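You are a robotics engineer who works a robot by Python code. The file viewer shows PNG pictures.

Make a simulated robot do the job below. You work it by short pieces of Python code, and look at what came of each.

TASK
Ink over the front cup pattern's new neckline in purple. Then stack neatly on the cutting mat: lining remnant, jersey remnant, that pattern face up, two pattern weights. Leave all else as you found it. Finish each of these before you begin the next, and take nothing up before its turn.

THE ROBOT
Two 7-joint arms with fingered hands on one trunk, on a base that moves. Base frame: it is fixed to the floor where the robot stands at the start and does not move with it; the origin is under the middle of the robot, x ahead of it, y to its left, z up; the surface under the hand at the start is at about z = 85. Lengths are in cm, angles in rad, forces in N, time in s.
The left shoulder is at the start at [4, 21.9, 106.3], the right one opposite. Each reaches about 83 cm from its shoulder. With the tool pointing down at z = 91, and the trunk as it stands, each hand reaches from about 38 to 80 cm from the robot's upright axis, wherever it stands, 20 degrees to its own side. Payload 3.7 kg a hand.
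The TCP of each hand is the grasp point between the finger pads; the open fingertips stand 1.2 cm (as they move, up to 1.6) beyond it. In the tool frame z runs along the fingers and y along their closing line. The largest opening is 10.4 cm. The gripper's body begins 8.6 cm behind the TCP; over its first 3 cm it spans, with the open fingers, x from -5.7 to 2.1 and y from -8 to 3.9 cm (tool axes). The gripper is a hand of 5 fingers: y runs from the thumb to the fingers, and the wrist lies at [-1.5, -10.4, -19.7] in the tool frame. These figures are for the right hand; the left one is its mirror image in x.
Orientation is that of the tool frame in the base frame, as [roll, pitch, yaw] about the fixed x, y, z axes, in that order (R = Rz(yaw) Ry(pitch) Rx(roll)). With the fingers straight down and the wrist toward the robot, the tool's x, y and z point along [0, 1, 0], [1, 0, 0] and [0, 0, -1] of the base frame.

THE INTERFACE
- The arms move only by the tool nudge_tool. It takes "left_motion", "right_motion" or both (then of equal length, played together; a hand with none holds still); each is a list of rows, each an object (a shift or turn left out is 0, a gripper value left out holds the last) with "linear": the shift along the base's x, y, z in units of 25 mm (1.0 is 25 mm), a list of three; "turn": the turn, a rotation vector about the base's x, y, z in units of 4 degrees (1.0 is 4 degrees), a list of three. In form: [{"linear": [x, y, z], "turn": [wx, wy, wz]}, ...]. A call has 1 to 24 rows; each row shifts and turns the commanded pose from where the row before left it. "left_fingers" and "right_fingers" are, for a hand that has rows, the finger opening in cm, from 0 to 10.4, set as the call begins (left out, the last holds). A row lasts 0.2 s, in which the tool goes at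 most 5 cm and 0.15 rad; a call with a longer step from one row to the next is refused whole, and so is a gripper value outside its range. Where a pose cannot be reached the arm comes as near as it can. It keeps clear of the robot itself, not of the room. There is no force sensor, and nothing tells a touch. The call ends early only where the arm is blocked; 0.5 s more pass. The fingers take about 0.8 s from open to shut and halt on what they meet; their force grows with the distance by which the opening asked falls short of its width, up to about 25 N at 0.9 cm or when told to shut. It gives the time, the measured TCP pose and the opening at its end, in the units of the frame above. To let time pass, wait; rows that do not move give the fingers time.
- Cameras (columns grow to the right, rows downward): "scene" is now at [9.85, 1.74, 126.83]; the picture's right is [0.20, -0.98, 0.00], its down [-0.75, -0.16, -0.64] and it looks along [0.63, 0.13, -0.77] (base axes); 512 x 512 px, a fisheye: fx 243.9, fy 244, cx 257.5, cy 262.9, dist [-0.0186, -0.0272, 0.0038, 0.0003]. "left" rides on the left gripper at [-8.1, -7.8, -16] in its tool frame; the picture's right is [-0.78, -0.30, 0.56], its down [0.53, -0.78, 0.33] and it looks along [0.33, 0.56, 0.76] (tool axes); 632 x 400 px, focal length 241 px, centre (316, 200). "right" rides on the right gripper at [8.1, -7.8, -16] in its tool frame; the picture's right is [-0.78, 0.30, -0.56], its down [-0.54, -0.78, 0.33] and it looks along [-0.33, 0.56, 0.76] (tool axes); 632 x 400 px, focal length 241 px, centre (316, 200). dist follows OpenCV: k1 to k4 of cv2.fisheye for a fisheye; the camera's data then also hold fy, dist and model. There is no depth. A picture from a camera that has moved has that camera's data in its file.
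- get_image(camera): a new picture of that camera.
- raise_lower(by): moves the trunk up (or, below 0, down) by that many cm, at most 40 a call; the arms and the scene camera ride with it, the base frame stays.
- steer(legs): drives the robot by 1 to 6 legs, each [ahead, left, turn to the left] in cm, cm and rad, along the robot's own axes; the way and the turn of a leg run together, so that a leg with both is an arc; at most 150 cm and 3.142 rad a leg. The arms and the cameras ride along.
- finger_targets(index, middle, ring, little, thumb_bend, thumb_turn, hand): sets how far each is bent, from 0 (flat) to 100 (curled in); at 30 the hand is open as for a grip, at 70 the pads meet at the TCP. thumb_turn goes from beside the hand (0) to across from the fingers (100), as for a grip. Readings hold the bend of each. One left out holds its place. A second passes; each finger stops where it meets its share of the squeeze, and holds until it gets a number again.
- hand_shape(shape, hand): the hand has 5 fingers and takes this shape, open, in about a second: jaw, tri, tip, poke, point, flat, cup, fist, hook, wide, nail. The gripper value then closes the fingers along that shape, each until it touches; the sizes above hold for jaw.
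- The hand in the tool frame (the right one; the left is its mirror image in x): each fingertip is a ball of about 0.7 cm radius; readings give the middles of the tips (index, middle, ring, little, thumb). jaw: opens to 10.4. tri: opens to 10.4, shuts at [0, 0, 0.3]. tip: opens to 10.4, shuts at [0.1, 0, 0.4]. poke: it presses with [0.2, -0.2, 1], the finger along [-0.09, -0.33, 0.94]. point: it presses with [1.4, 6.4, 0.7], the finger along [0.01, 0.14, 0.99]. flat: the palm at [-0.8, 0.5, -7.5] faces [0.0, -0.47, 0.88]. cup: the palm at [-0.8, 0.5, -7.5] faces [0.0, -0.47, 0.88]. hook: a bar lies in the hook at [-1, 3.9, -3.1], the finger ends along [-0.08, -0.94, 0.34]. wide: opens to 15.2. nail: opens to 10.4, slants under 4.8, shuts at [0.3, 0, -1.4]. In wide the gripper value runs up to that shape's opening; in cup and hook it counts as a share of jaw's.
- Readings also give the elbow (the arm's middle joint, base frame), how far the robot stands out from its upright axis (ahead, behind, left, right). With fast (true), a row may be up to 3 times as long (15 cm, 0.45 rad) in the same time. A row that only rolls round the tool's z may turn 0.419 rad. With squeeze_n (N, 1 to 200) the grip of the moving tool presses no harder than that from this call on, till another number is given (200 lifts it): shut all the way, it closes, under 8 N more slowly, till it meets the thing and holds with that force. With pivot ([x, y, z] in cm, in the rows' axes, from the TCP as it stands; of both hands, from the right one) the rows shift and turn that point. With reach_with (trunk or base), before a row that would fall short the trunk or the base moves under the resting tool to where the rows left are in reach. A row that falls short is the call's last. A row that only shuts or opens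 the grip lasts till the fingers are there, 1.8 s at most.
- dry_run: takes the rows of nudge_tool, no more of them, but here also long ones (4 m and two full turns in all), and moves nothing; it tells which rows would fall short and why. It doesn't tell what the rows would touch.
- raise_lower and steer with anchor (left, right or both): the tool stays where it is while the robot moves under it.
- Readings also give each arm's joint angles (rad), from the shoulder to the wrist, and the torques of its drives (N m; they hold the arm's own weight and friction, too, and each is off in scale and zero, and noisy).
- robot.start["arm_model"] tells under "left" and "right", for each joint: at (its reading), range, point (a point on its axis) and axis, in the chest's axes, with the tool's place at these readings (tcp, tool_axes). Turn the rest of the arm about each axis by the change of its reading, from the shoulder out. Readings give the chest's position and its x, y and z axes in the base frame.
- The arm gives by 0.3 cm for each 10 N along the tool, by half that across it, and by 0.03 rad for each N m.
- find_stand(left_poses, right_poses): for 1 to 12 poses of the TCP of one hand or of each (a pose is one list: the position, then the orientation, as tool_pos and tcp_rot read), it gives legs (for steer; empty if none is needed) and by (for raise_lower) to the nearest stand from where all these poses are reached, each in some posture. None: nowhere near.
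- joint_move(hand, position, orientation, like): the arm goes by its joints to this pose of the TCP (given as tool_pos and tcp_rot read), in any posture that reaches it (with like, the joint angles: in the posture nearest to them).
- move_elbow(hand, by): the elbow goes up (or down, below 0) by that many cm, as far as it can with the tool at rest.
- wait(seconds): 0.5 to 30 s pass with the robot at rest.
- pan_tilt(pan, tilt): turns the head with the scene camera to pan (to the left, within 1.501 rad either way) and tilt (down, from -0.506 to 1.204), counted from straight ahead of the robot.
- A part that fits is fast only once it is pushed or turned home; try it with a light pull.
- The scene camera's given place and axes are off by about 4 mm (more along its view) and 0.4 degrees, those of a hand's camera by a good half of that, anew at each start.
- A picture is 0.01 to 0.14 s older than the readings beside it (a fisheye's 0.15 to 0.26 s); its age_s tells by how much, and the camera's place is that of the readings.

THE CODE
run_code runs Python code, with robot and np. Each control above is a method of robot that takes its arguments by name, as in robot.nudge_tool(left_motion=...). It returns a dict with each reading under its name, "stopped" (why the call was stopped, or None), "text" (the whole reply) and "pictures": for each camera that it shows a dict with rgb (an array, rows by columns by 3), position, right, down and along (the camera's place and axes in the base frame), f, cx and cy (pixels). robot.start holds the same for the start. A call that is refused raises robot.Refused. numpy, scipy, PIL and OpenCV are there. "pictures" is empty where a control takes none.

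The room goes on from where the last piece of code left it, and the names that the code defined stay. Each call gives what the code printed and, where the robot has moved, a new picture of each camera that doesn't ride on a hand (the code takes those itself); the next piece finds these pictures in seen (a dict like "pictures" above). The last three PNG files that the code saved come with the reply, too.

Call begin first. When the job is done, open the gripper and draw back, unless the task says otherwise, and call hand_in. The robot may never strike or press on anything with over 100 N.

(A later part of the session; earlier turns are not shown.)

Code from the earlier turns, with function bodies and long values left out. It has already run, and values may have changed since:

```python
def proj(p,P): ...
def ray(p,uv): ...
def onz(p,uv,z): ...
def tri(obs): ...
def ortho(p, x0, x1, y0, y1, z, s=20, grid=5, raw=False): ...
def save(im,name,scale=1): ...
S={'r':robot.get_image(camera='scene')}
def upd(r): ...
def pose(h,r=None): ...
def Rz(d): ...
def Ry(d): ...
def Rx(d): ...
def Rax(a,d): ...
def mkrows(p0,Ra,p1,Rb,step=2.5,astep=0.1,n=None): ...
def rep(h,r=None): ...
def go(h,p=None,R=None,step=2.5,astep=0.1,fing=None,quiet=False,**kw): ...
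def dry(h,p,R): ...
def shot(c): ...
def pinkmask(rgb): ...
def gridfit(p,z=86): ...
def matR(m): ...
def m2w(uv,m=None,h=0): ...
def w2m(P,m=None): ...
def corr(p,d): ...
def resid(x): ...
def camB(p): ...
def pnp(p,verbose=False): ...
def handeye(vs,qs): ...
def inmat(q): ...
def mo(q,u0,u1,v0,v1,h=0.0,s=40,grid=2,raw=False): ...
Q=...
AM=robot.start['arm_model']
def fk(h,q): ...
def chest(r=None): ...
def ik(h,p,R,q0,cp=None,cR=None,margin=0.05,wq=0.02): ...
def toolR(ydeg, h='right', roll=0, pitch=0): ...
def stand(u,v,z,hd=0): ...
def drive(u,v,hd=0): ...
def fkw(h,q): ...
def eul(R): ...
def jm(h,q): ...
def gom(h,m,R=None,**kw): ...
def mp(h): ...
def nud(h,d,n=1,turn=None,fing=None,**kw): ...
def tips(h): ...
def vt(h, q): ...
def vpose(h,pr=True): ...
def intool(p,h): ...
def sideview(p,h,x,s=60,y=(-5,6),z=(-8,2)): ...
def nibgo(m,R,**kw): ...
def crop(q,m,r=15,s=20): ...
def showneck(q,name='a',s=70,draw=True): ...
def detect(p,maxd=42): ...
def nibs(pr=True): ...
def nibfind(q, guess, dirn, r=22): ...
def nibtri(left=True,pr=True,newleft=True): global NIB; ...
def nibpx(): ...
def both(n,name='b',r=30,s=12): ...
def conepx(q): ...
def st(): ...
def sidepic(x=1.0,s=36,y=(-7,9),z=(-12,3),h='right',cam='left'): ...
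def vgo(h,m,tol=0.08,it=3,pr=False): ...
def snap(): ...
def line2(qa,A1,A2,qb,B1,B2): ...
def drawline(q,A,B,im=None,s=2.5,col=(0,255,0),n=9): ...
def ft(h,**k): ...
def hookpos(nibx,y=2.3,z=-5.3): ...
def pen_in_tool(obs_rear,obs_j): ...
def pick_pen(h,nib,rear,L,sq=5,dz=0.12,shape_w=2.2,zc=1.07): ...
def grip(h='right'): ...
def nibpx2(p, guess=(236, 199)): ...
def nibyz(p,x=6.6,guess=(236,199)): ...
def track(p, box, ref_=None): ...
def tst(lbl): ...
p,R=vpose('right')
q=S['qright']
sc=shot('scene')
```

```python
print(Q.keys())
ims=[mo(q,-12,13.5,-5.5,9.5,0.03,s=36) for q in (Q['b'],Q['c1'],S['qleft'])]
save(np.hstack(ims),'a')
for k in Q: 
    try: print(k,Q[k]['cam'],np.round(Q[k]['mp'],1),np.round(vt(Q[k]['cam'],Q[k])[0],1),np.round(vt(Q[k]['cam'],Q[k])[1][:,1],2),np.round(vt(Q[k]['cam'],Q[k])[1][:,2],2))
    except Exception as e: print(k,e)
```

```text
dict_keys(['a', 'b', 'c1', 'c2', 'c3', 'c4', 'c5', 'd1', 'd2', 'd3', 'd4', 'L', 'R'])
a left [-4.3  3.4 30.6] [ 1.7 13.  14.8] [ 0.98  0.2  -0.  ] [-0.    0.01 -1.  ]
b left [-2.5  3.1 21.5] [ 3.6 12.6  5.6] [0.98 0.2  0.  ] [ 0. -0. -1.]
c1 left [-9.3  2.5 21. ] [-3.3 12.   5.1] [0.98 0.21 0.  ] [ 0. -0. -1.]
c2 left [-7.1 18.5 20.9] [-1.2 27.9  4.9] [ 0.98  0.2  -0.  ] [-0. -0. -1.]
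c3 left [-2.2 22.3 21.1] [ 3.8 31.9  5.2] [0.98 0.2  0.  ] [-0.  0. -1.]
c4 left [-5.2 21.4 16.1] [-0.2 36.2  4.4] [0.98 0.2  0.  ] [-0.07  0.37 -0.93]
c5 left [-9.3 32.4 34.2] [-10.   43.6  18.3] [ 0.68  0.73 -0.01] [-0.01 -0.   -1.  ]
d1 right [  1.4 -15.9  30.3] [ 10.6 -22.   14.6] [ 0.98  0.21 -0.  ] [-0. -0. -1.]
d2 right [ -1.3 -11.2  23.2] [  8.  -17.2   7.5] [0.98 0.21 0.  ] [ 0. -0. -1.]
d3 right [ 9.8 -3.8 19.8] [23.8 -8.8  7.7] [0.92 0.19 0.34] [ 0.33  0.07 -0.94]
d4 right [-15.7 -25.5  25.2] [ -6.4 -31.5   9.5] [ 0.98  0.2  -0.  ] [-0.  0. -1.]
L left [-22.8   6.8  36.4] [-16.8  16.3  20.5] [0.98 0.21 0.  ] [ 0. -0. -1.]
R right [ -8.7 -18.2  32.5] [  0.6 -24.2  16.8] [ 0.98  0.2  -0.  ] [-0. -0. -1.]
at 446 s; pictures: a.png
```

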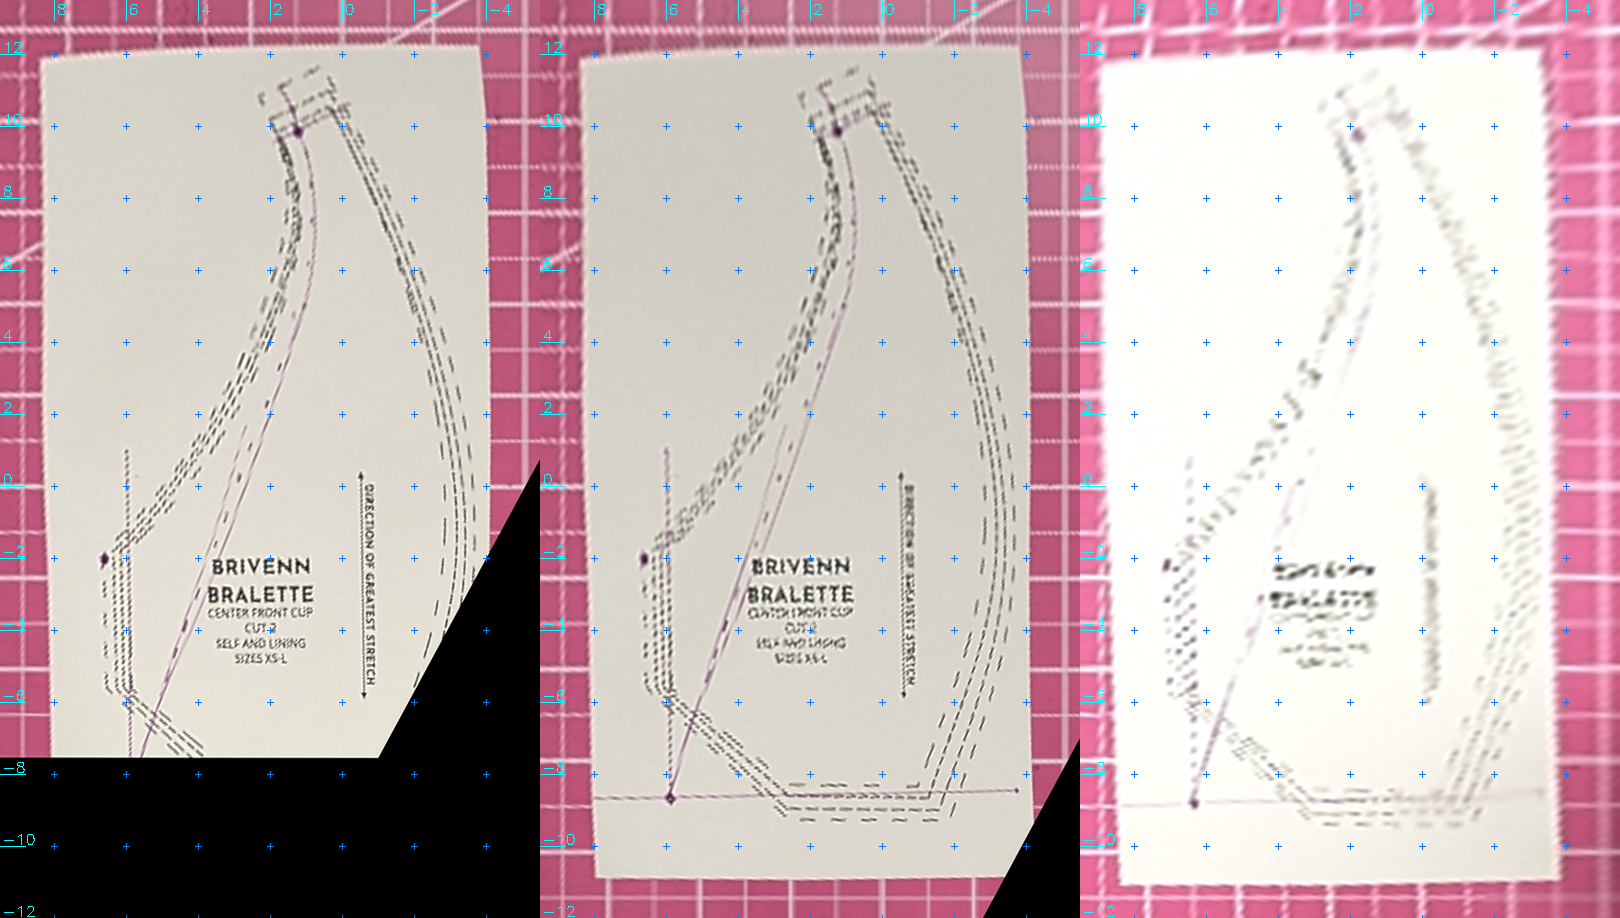

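```python
print(np.round(AM['right']['range'],2)); print(np.round(AM['left']['range'],2))
cp,cR=chest(); print(w2m(cp))
rng=np.random.default_rng(0)
def iks(h,p,R,n=14,cp=None,cR=None):
    rg=np.array(AM[h]['range']); out=[]
    for k in range(n):
        q0=rng.uniform(rg[:,0]*0.8,rg[:,1]*0.8); q0[3]=1.5
        if k==0: q0=np.array(S['r'][h+'_joint angles'])
        q,e,pts=ik(h,p,R,q0,cp,cR,wq=0.003)
        if e<0.2: out.append((min((q-rg[:,0]).min(),(rg[:,1]-q).min()),q,w2m(pts[3])))
    out.sort(key=lambda t:-t[0]); return out
NB=np.array([6.3,0,0.3])
for yd in (160,180,-20):
  for pit,rol in ((-37,60),(-45,55)):
    R=toolR(yd,roll=rol,pitch=pit)
    print('yd',yd,pit,rol,'z-comp',np.round(R[2],2))
    for n in ([9.7,1.7,0],[-8.8,6.3,0]):
        o=iks('right',m2w(n)-R@NB,R)
        for t in o[:2]: print('   ',n,round(t[0],2),np.round(t[1],2),np.round(t[2],0))
```

```text
[[-1.15  2.97]
 [-0.4   2.57]
 [-2.57  2.57]
 [ 0.03  2.51]
 [-2.86  2.86]
 [-2.01  2.01]
 [-3.    3.  ]]
[[-1.15  2.97]
 [-0.4   2.57]
 [-2.57  2.57]
 [ 0.03  2.51]
 [-2.86  2.86]
 [-2.01  2.01]
 [-3.    3.  ]]
[-50.94243311   6.16930271  35.29566272]
yd 160 -37 60 z-comp [-0.69 -0.6  -0.4 ]
    [9.7, 1.7, 0] 0.86 [ 1.23  0.45 -1.5   1.16 -1.07  0.91  0.07] [-19. -28.  26.]
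    [9.7, 1.7, 0] 0.83 [ 1.11  0.43 -1.25  1.16 -1.29  1.03  0.13] [-20. -27.  23.]
    [-8.8, 6.3, 0] 0.54 [ 0.4   0.33 -0.65  1.97 -2.07  1.39  0.59] [-34. -25.   8.]
    [-8.8, 6.3, 0] 0.54 [ 0.59  0.51 -0.93  1.97 -1.95  1.14  0.72] [-30. -30.  12.]
yd 160 -45 55 z-comp [-0.58 -0.71 -0.41]
    [9.7, 1.7, 0] 0.87 [ 1.2   0.47 -1.47  1.31 -1.41  0.82  0.33] [-20. -28.  25.]
    [9.7, 1.7, 0] 0.86 [ 1.34  0.46 -1.7   1.31 -1.21  0.7   0.28] [-19. -28.  28.]
    [-8.8, 6.3, 0] 0.47 [ 1.36  0.56 -1.88  2.04  0.98 -0.59 -1.75] [-20. -31.  29.]
    [-8.8, 6.3, 0] 0.47 [ 1.14  0.59 -1.63  2.04  1.01 -0.75 -1.92] [-22. -32.  24.]
yd 180 -37 60 z-comp [-0.69 -0.6  -0.4 ]
    [9.7, 1.7, 0] 0.71 [ 1.26  0.33 -1.49  0.84 -0.93  1.3  -0.36] [-18. -24.  26.]
    [9.7, 1.7, 0] 0.66 [ 1.21  0.32 -1.34  0.84 -1.07  1.34 -0.33] [-18. -24.  25.]
    [-8.8, 6.3, 0] 0.69 [ 1.28  0.64 -1.71  1.82 -1.17  0.77  0.18] [-22. -33.  27.]
    [-8.8, 6.3, 0] 0.69 [ 1.14  0.65 -1.54  1.82 -1.29  0.88  0.24] [-23. -33.  24.]
yd 180 -45 55 z-comp [-0.58 -0.71 -0.41]
    [9.7, 1.7, 0] 0.83 [ 1.32  0.43 -1.64  1.11 -0.98  1.01 -0.25] [-18. -27.  28.]
    [9.7, 1.7, 0] 0.82 [ 1.16  0.41 -1.33  1.11 -1.26  1.16 -0.18] [-19. -27.  24.]
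    [-8.8, 6.3, 0] 0.57 [ 0.71  0.55 -1.05  1.94 -1.83  1.2   0.43] [-28. -31.  15.]
    [-8.8, 6.3, 0] 0.57 [ 0.91  0.62 -1.3   1.94 -1.73  1.    0.47] [-25. -33.  19.]
yd -20 -37 60 z-comp [-0.69 -0.6  -0.4 ]
    [-8.8, 6.3, 0] 0.05 [ 1.5  -0.35 -2.22  0.75  1.62 -1.83  0.74] [-18.  -3.  32.]
    [-8.8, 6.3, 0] 0.05 [ 1.39 -0.29 -1.94  0.75  1.3  -1.96  0.73] [-18.  -5.  29.]
yd -20 -45 55 z-comp [-0.58 -0.71 -0.41]
    [-8.8, 6.3, 0] 0.11 [ 1.46 -0.29 -2.12  0.68  1.62 -1.83  0.64] [-18.  -5.  31.]
    [-8.8, 6.3, 0] 0.08 [ 1.5  -0.32 -2.25  0.68  1.75 -1.78  0.64] [-18.  -4.  32.]
at 446 s; pictures: none, as the robot has not moved
```

```python
q=S['qright']
save(mo(q,-14,6,-11,-3,0.53,s=50,grid=1),'a')
save(np.hstack([mo(q,-26,-14,-14,2,0.0,s=40,grid=1),mo(q,-26,-14,-14,2,-0.3,s=40,grid=1)]),'b')
R=toolR(88); q0=np.array(S['r']['right_joint angles'])
for m in ([-5.5,-7.3,1],[-12,-7.3,3],[-20.7,-7.3,1],[-20.7,-3,1],[-20.7,-12,1]):
    qq,e,pts=ik('right',m2w(m),R,q0); print(m,np.round(qq,2),round(e,2),np.round(w2m(pts[3])))
print(S['r']['text'][:1500])
```

```text
[-5.5, -7.3, 1] [ 1.41  0.8  -1.82  1.61  2.01 -0.77 -1.01] 0.0 [-24. -37.  31.]
[-12, -7.3, 3] [ 1.48  0.94 -1.88  1.92  1.85 -0.71 -0.79] 0.0 [-27. -40.  33.]
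[-20.7, -7.3, 1] [ 1.37  1.07 -1.9   2.2   1.49 -0.63 -0.52] 0.0 [-31. -43.  31.]
[-20.7, -3, 1] [ 1.3   0.94 -1.82  2.2   1.34 -0.67 -0.3 ] 0.0 [-28. -40.  29.]
[-20.7, -12, 1] [ 1.4   1.21 -1.94  2.18  1.68 -0.65 -0.79] 0.0 [-34. -45.  32.]
t: 446.2
left_tool_pos: [66.48, 37.97, 99.36]
left_tcp_rot: [3.136, 0.002, 0.312]
left_grip_width: 0.39
left_shape: tri
left_bend: [67.0, 68.0, 95.0, 96.0, 68.0, 100.0]
left_fingertips: [[-0.88, 0.92, 0.41], [0.87, 1.0, 0.38], [2.39, -0.75, -5.45], [3.54, -0.86, -6.18], [0.01, -1.12, 0.27]]
left_joint angles: [1.112, 0.661, -0.84, 1.395, 1.443, -1.335, -0.52]
left_joint torques: [12.41, 2.86, 6.72, 3.17, 0.45, 0.75, -0.02]
left_elbow: [42.36, 65.99, 110.32]
right_tool_pos: [50.02, 9.21, 90.49]
right_tcp_rot: [3.134, 0.001, 2.862]
right_grip_width: 2.15
right_shape: tri
right_bend: [61.0, 62.0, 95.0, 96.0, 61.0, 100.0]
right_fingertips: [[0.9, 1.81, 0.44], [-0.89, 1.75, 0.43], [-2.5, -0.78, -5.48], [-3.57, -0.88, -6.21], [-0.06, -1.89, 0.33]]
right_joint angles: [1.494, 0.817, -1.796, 1.634, 2.028, -0.824, -0.935]
right_joint torques: [11.36, -0.4, 6.23, -0.74, 0.68, 0.24, -0.17]
right_elbow: [24.38, -16.17, 118.61]
right joints allow a turn about the tool's z of: [0.349, -2.443]
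trunk travel left (down, up): [-44.4, 2.7]
robot x, y, heading: [6.74, 31.87, -0.204]
stands out: [63.7, 31.0, 48.1, 50.9]
chest position: [7.12, 31.95, 120.72]
chest axes: [[0.9793, -0.2022, -0.0029], [0.2022, 0.9793, 0.0], [0.0029, -0.0006, 1.0]]
head pan, tilt: [-0.002, 0.873]
at 446 s; pictures: a.png, b.png
```

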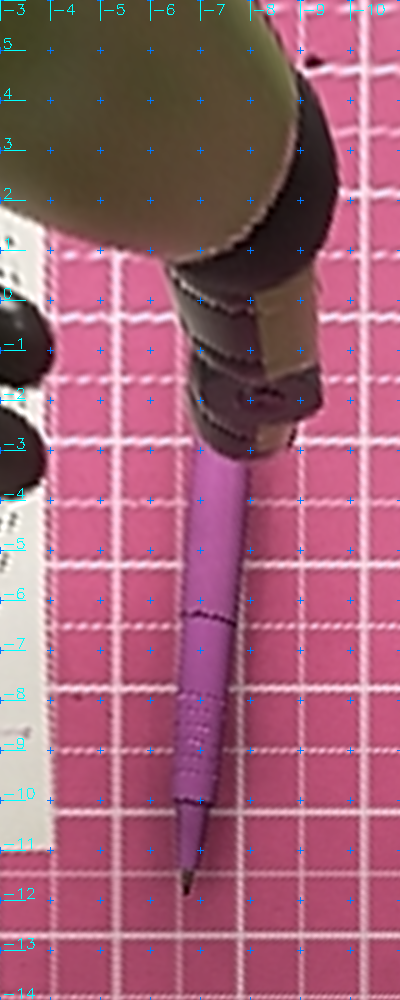

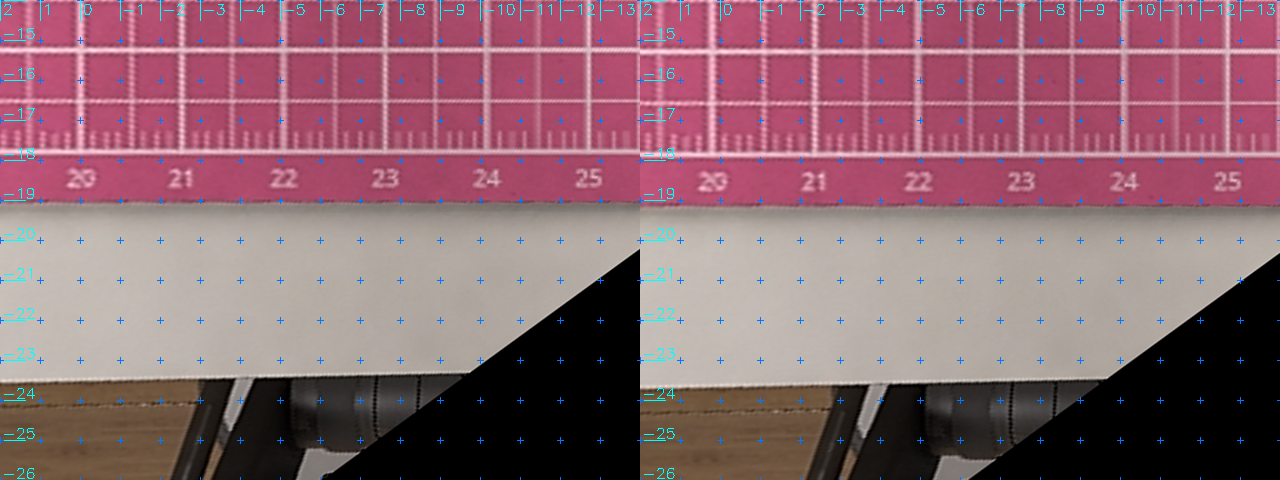

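```python
nib=np.array([-11.87,-6.72]); rear=np.array([4.05,-8.1])
G,RP=pick_pen('right',nib,rear,6.6)
q=S['qright']; save(q['rgb'],'a',2)
save(mo(q,-14,0,-11,-3,0.53,s=50,grid=1),'b'); print(np.round(tips('right'),2))
```

```text
yd 85.04578995011525 [-5.29465738 -7.28997317]
vis [-5.312 -7.266  1.322] n 185 read [-5.22 -7.3   1.35] rot [-0.08 -0.07  0.06]
vis [-5.308 -7.235  1.068] n 175 read [-5.09 -7.16  1.14] rot [-0.06 -0.02  0.08]
right [49.28, 9.51, 86.57] [3.141, 0.001, 2.844] w 2.15 q [1.431, 0.806, -1.838, 1.63, 1.988, -0.737, -0.939] elb [24.68, -16.03, 116.95] stop None
[[-5.82 -5.27  0.7 ]
 [-4.04 -5.5   0.71]
 [-2.67 -8.16  6.62]
 [-1.62 -8.36  7.35]
 [-5.2  -9.05  0.81]]
at 449 s; pictures: scene, a.png, b.png
```

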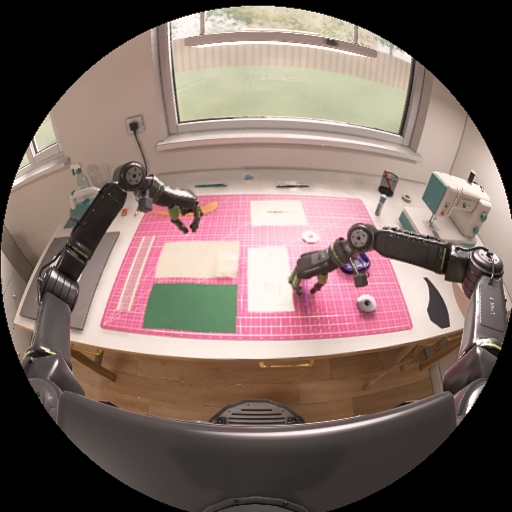

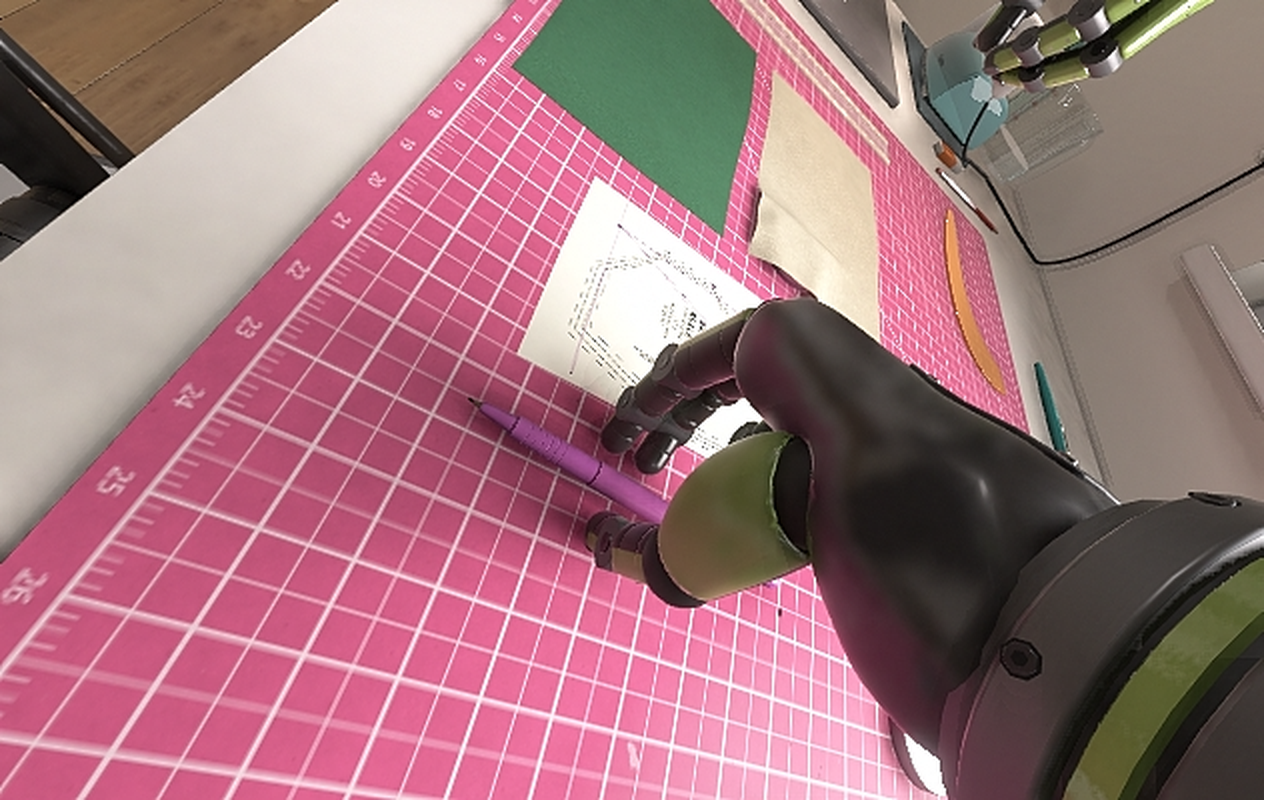

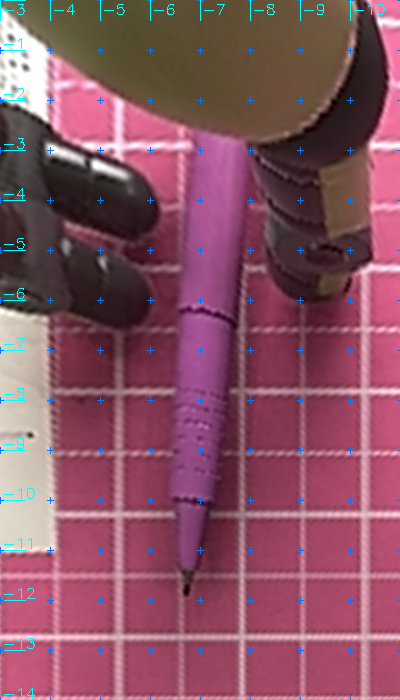

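```python
nud('right',[0,0,0],n=1,fing=0,squeeze_n=5); print(grip())
nud('right',[0,0,0],n=3); print(grip())
nud('right',[0,0,0.9],n=3); print(grip())
p,R=vpose('right'); q=S['qright']; save(q['rgb'],'a',2)
save(mo(q,-14,0,-11,-3,p[2]-0.55,s=50,grid=1),'b')
```

```text
(0.48, [[0.88, 0.88, 0.47], [-0.93, 0.94, 0.36], [0.01, -1.31, 0.41]])
(0.7, [[0.82, 0.81, 0.3], [-0.93, 0.94, 0.36], [0.01, -1.2, 0.27]])
(0.69, [[0.82, 0.81, 0.3], [-0.93, 0.94, 0.36], [0.01, -1.2, 0.27]])
vis [-5.305 -7.335  1.816] n 194 read [-5.23 -7.42  1.86] rot [-0.06 -0.07  0.07]
at 452 s; pictures: scene, a.png, b.png
```

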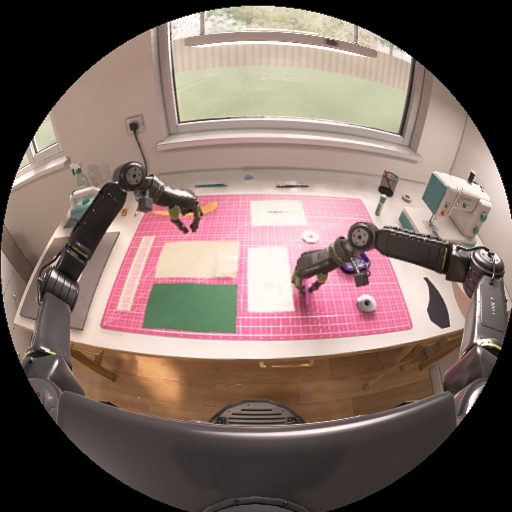

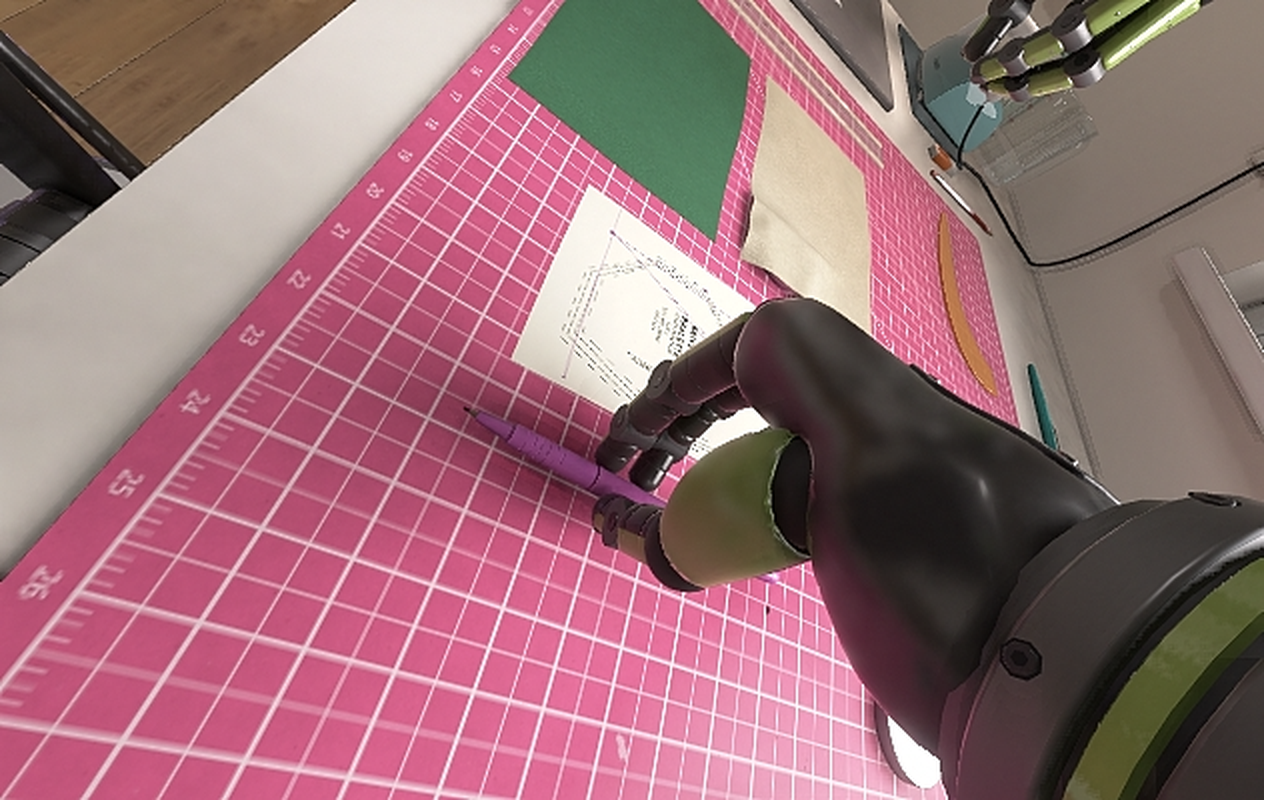

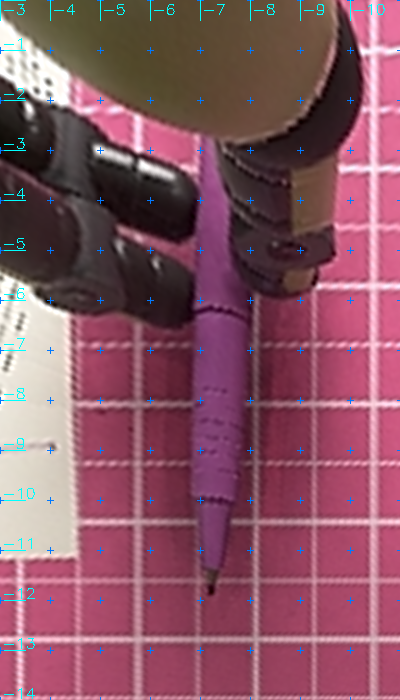

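```python
RP=toolR(88)
gom('right',[-20.7,-7.3,2.0],RP,step=1.0,quiet=True); print(grip())
p,R=vgo('right',[-20.75,-7.3,1.45],it=2); print(grip()); rep('right')
q=S['qright']; save(q['rgb'],'a',2)
save(mo(q,-29,-15,-11,-3,p[2]-0.55,s=50,grid=1),'b')
```

```text
(0.65, [[0.82, 0.81, 0.3], [-0.93, 0.94, 0.36], [-0.04, -1.23, 0.28]])
vis [-20.604  -7.307   1.493] n 24 read [-20.34  -7.24   1.52] rot [-0.05  0.02 -0.11]
(0.65, [[0.82, 0.81, 0.3], [-0.93, 0.94, 0.36], [-0.04, -1.23, 0.28]])
right [34.33, 12.56, 86.95] [-3.14, -0.002, 2.898] w 0.65 q [1.477, 1.054, -2.026, 2.201, 1.524, -0.578, -0.52] elb [17.46, -19.51, 118.61] stop None
at 457 s; pictures: scene, a.png, b.png
```

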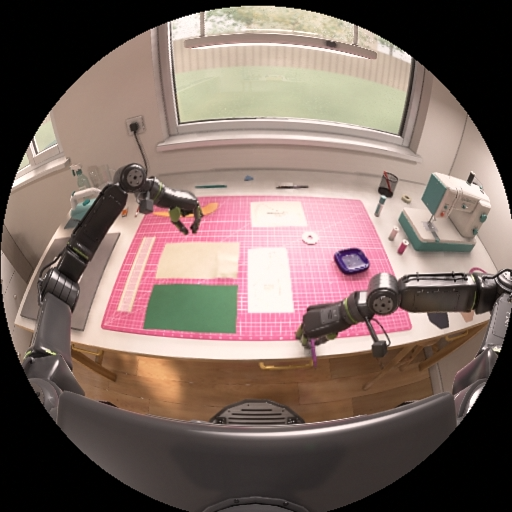

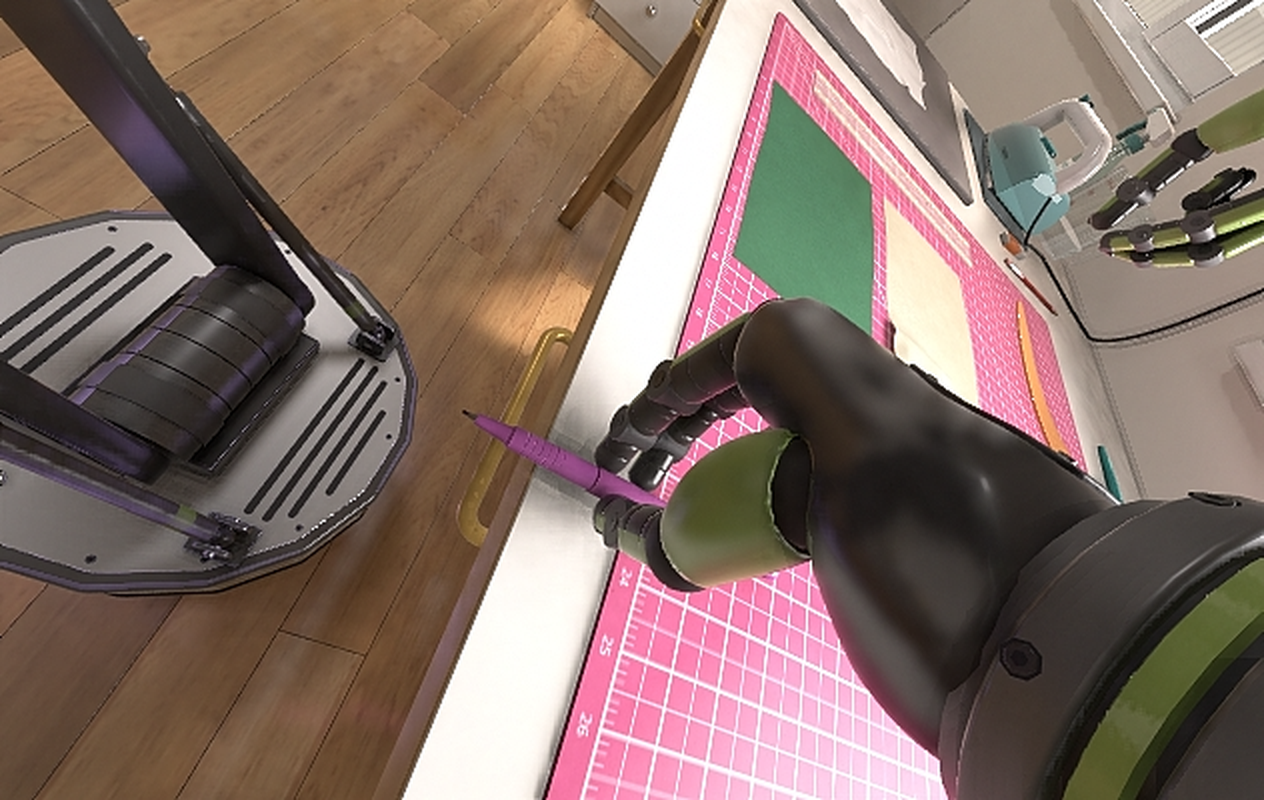

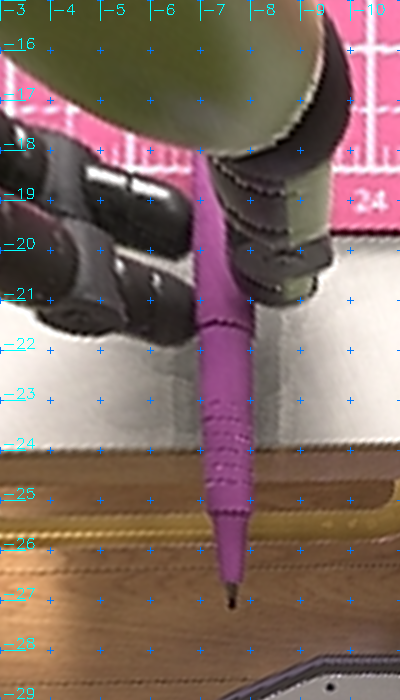

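```python
q0=np.array(S['r']['left_joint angles'])
for yd in (-60,-75):
  for m in ([-4,18,10],[-13,10,6]):
    qq,e,pts=ik('left',m2w(m),toolR(yd,'left'),q0); print(yd,m,np.round(qq,2),round(e,2),np.round(w2m(pts[3])))
gom('left',[-13,9,5],toolR(-75,'left'),step=2)
vpose('left'); save(S['qleft']['rgb'],'a',2)
both([-21.5,-7.4,0.8],r=60,s=7)
```

```text
-60 [-4, 18, 10] [ 0.9   0.74 -0.88  1.86  1.26 -1.24 -0.17] 0.0 [-27.  48.  22.]
-60 [-13, 10, 6] [ 0.71  0.61 -0.94  2.14  0.91 -1.3   0.14] 0.0 [-29.  45.  16.]
-75 [-4, 18, 10] [ 0.95  0.71 -0.89  1.74  1.45 -1.29 -0.51] 0.0 [-26.  48.  22.]
-75 [-13, 10, 6] [ 0.8   0.63 -0.99  2.04  1.15 -1.23 -0.17] 0.0 [-28.  45.  18.]
left [44.75, 26.91, 90.33] [-3.135, -0.002, 0.06] w 0.39 q [0.808, 0.604, -1.026, 2.037, 1.112, -1.227, -0.134] elb [38.38, 65.12, 102.73] stop None
  err [-0.09 -0.04 -0.1 ] 0.47
vis [-13.118   8.704   4.903] n 80 read [-13.08   8.95   4.9 ] rot [-0.08 -0.17 -0.1 ]
at 460 s; pictures: scene, a.png, b.png
```

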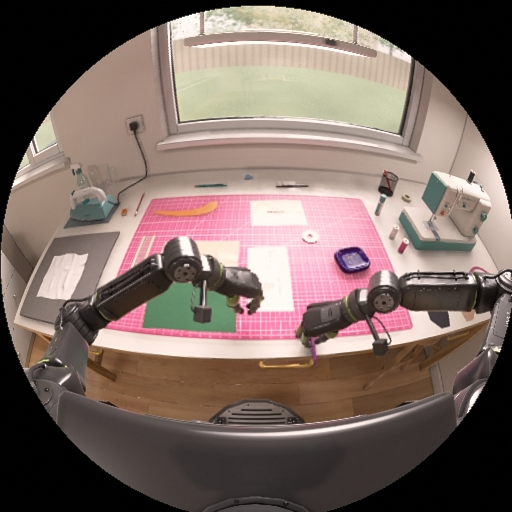

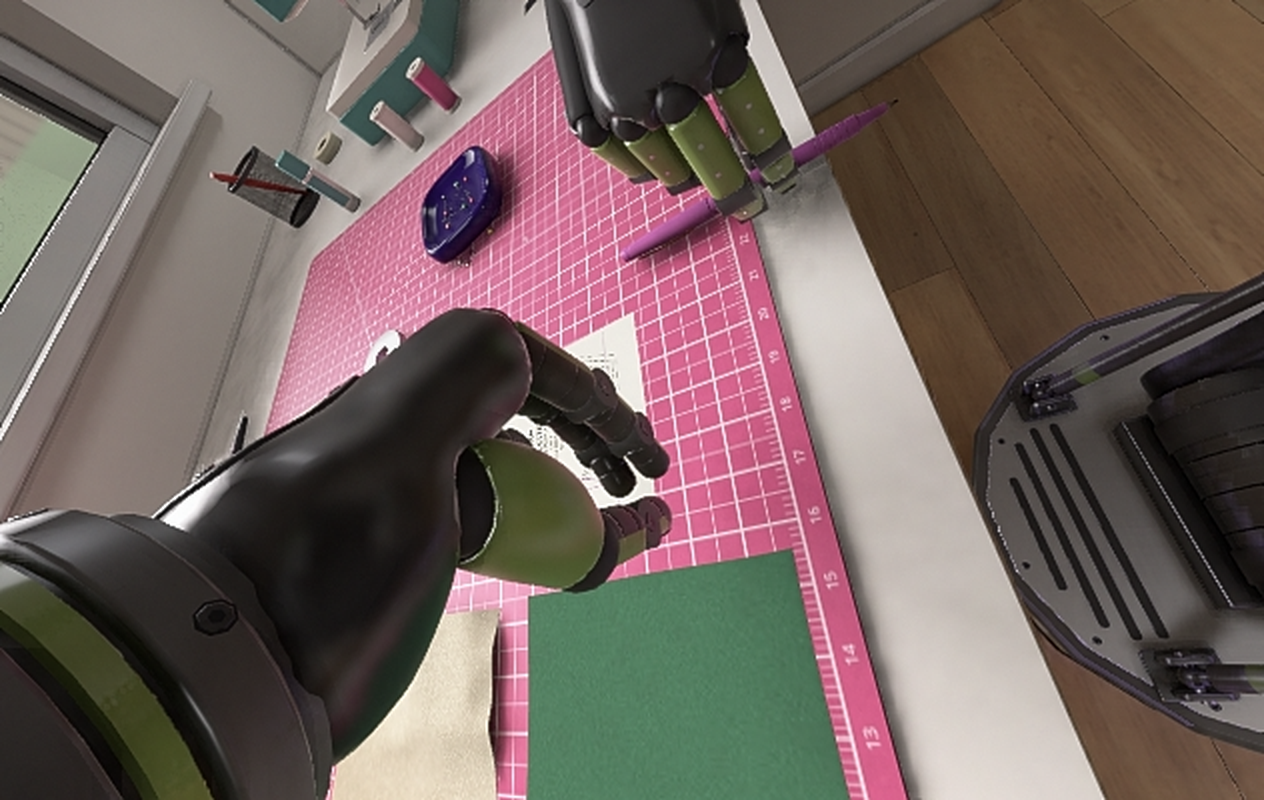

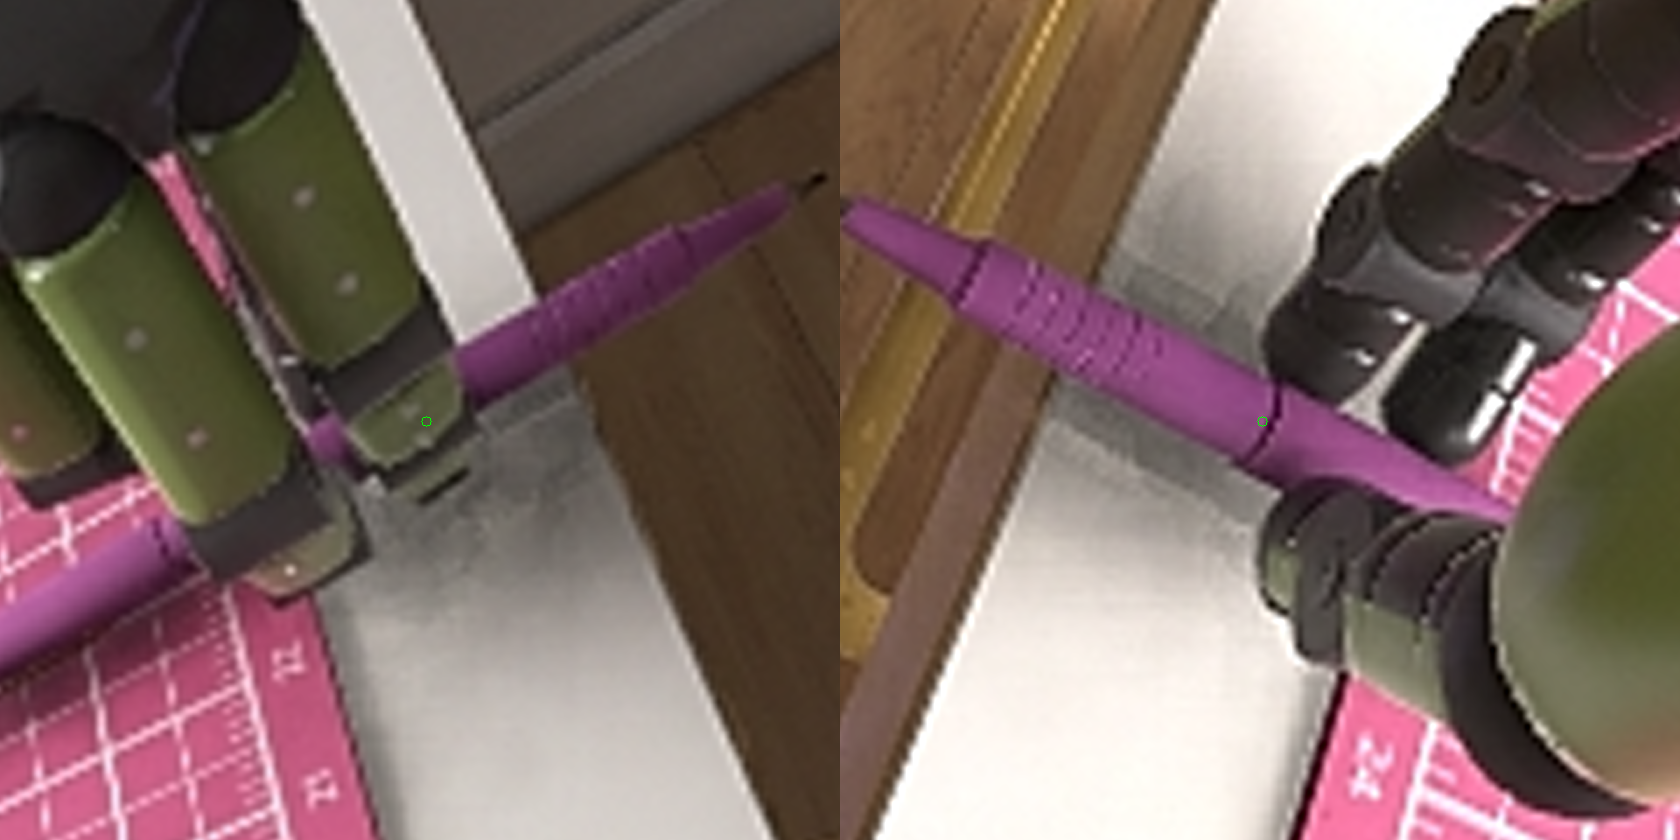

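```python
nud('right',[-0.25,0,-0.42],n=3); p,R=vpose('right'); print(grip())
if p[2]>1.15: nud('right',[0,0,1.05-p[2]],n=1); p,R=vpose('right')
nud('right',[0,0,0],n=3,fing=2.0); print(grip()); p,R=vpose('right'); vpose('left')
both([-23.5,-7.4,0.8],r=60,s=7)
save(np.hstack([mo(S['q'+h],-29,-10,-11,-3,0.53,s=50,grid=1) for h in ('left','right')]),'a')
```

```text
vis [-20.818  -7.225   1.   ] n 36 read [-20.56  -7.17   1.01] rot [ 0.07 -0.14 -0.03]
(0.43, [[0.82, 0.81, 0.3], [-0.92, 0.88, 0.3], [-0.01, -1.27, 0.37]])
(2.15, [[0.9, 1.75, 0.4], [-0.89, 1.71, 0.44], [0.01, -1.8, 0.25]])
vis [-20.862  -7.242   1.022] n 23 read [-20.59  -7.19   1.  ] rot [-0.03 -0.03 -0.12]
vis [-13.103   8.709   4.913] n 77 read [-13.07   8.95   4.91] rot [ 0.03 -0.2  -0.08]
at 463 s; pictures: scene, b.png, a.png
```

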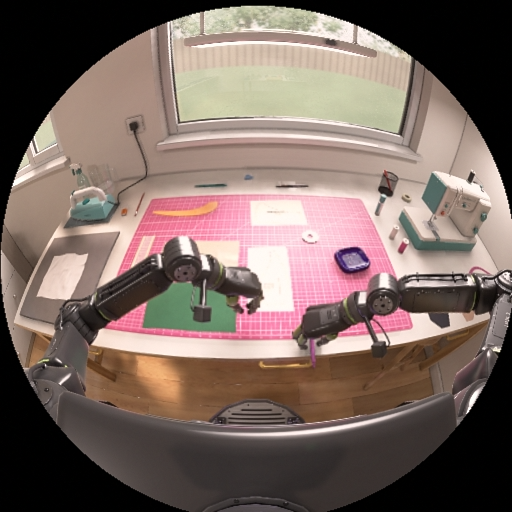

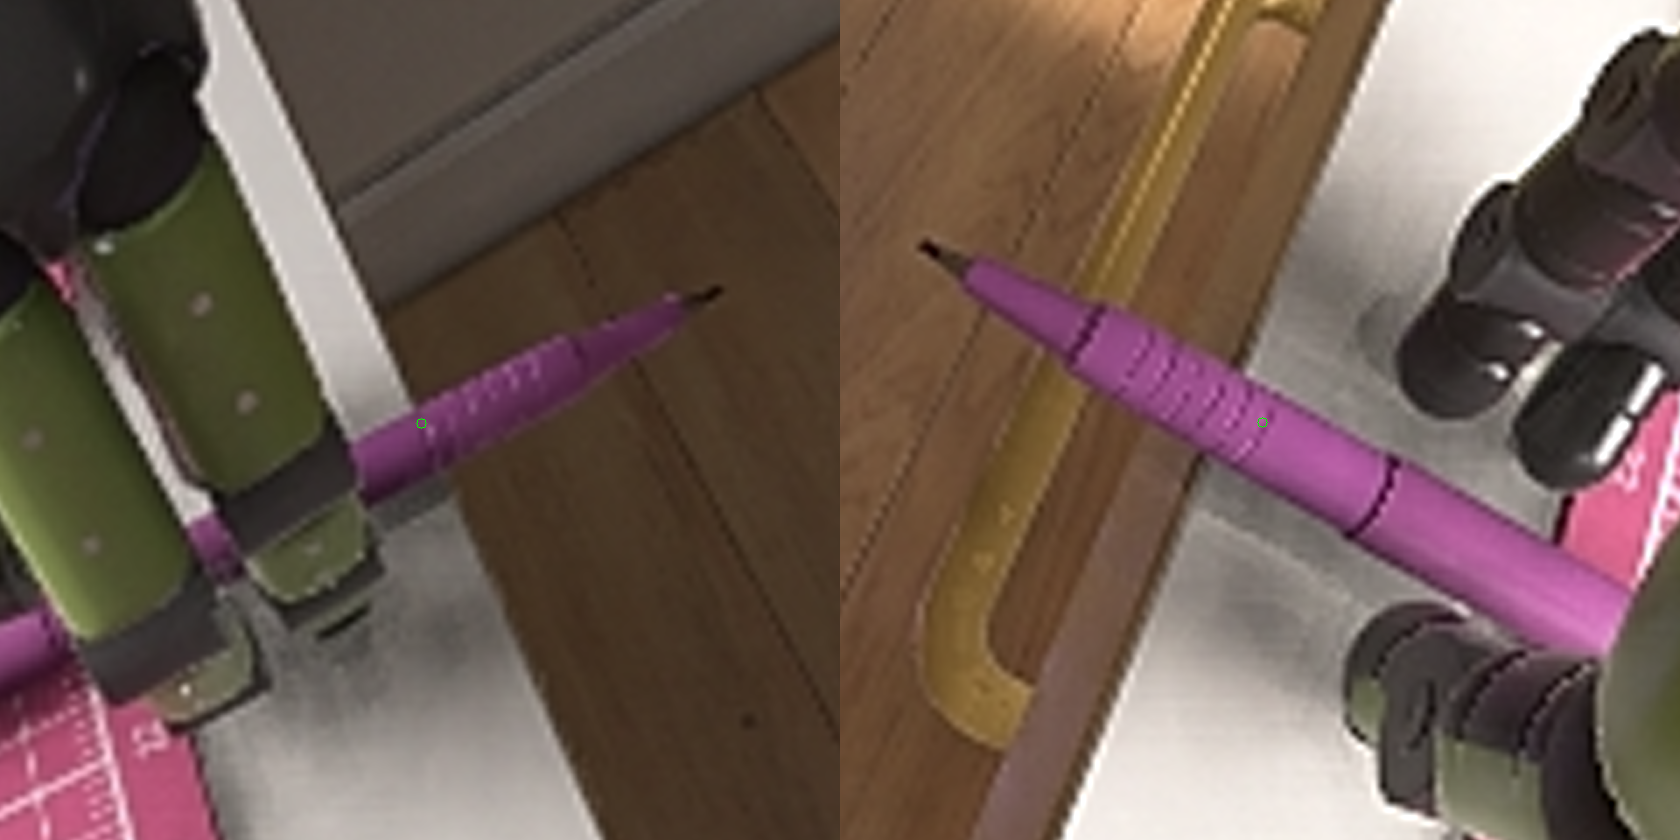

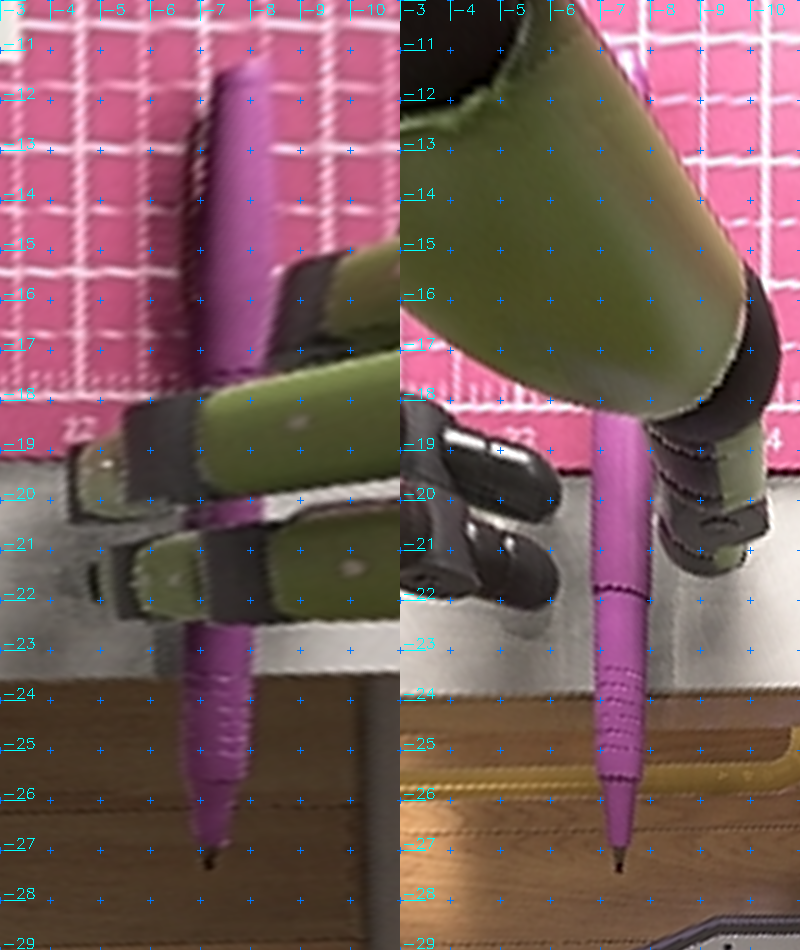

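```python
p,R=vpose('right',False)
nud('right',np.array([-20.68,-7.33,0.8])-p,n=2,turn=[0,0,1.0]); p,R=vpose('right')
d=np.array([-20.68,-7.33,0.8])-p
if np.linalg.norm(d)>0.1: nud('right',d*0.9,n=1); p,R=vpose('right')
print(np.round(np.array(S['r']['right_fingertips'])@R.T+p,2)); print(np.degrees(np.arctan2(R[1,0],R[0,0])))
vpose('left'); both([-22.5,-7.4,0.8],r=60,s=7)
```

```text
vis [-20.71   -7.339   0.719] n 30 read [-20.52  -7.28   0.8 ] rot [ 0.11 -0.1   0.03]
[[-21.51  -5.69   0.31]
 [-19.79  -5.64   0.28]
 [-18.19  -8.04   6.27]
 [-17.06  -8.3    6.91]
 [-20.75  -9.14   0.46]]
178.98350422003242
vis [-13.1     8.713   4.913] n 77 read [-13.07   8.95   4.91] rot [ 0.03 -0.19 -0.08]
at 464 s; pictures: scene, b.png
```

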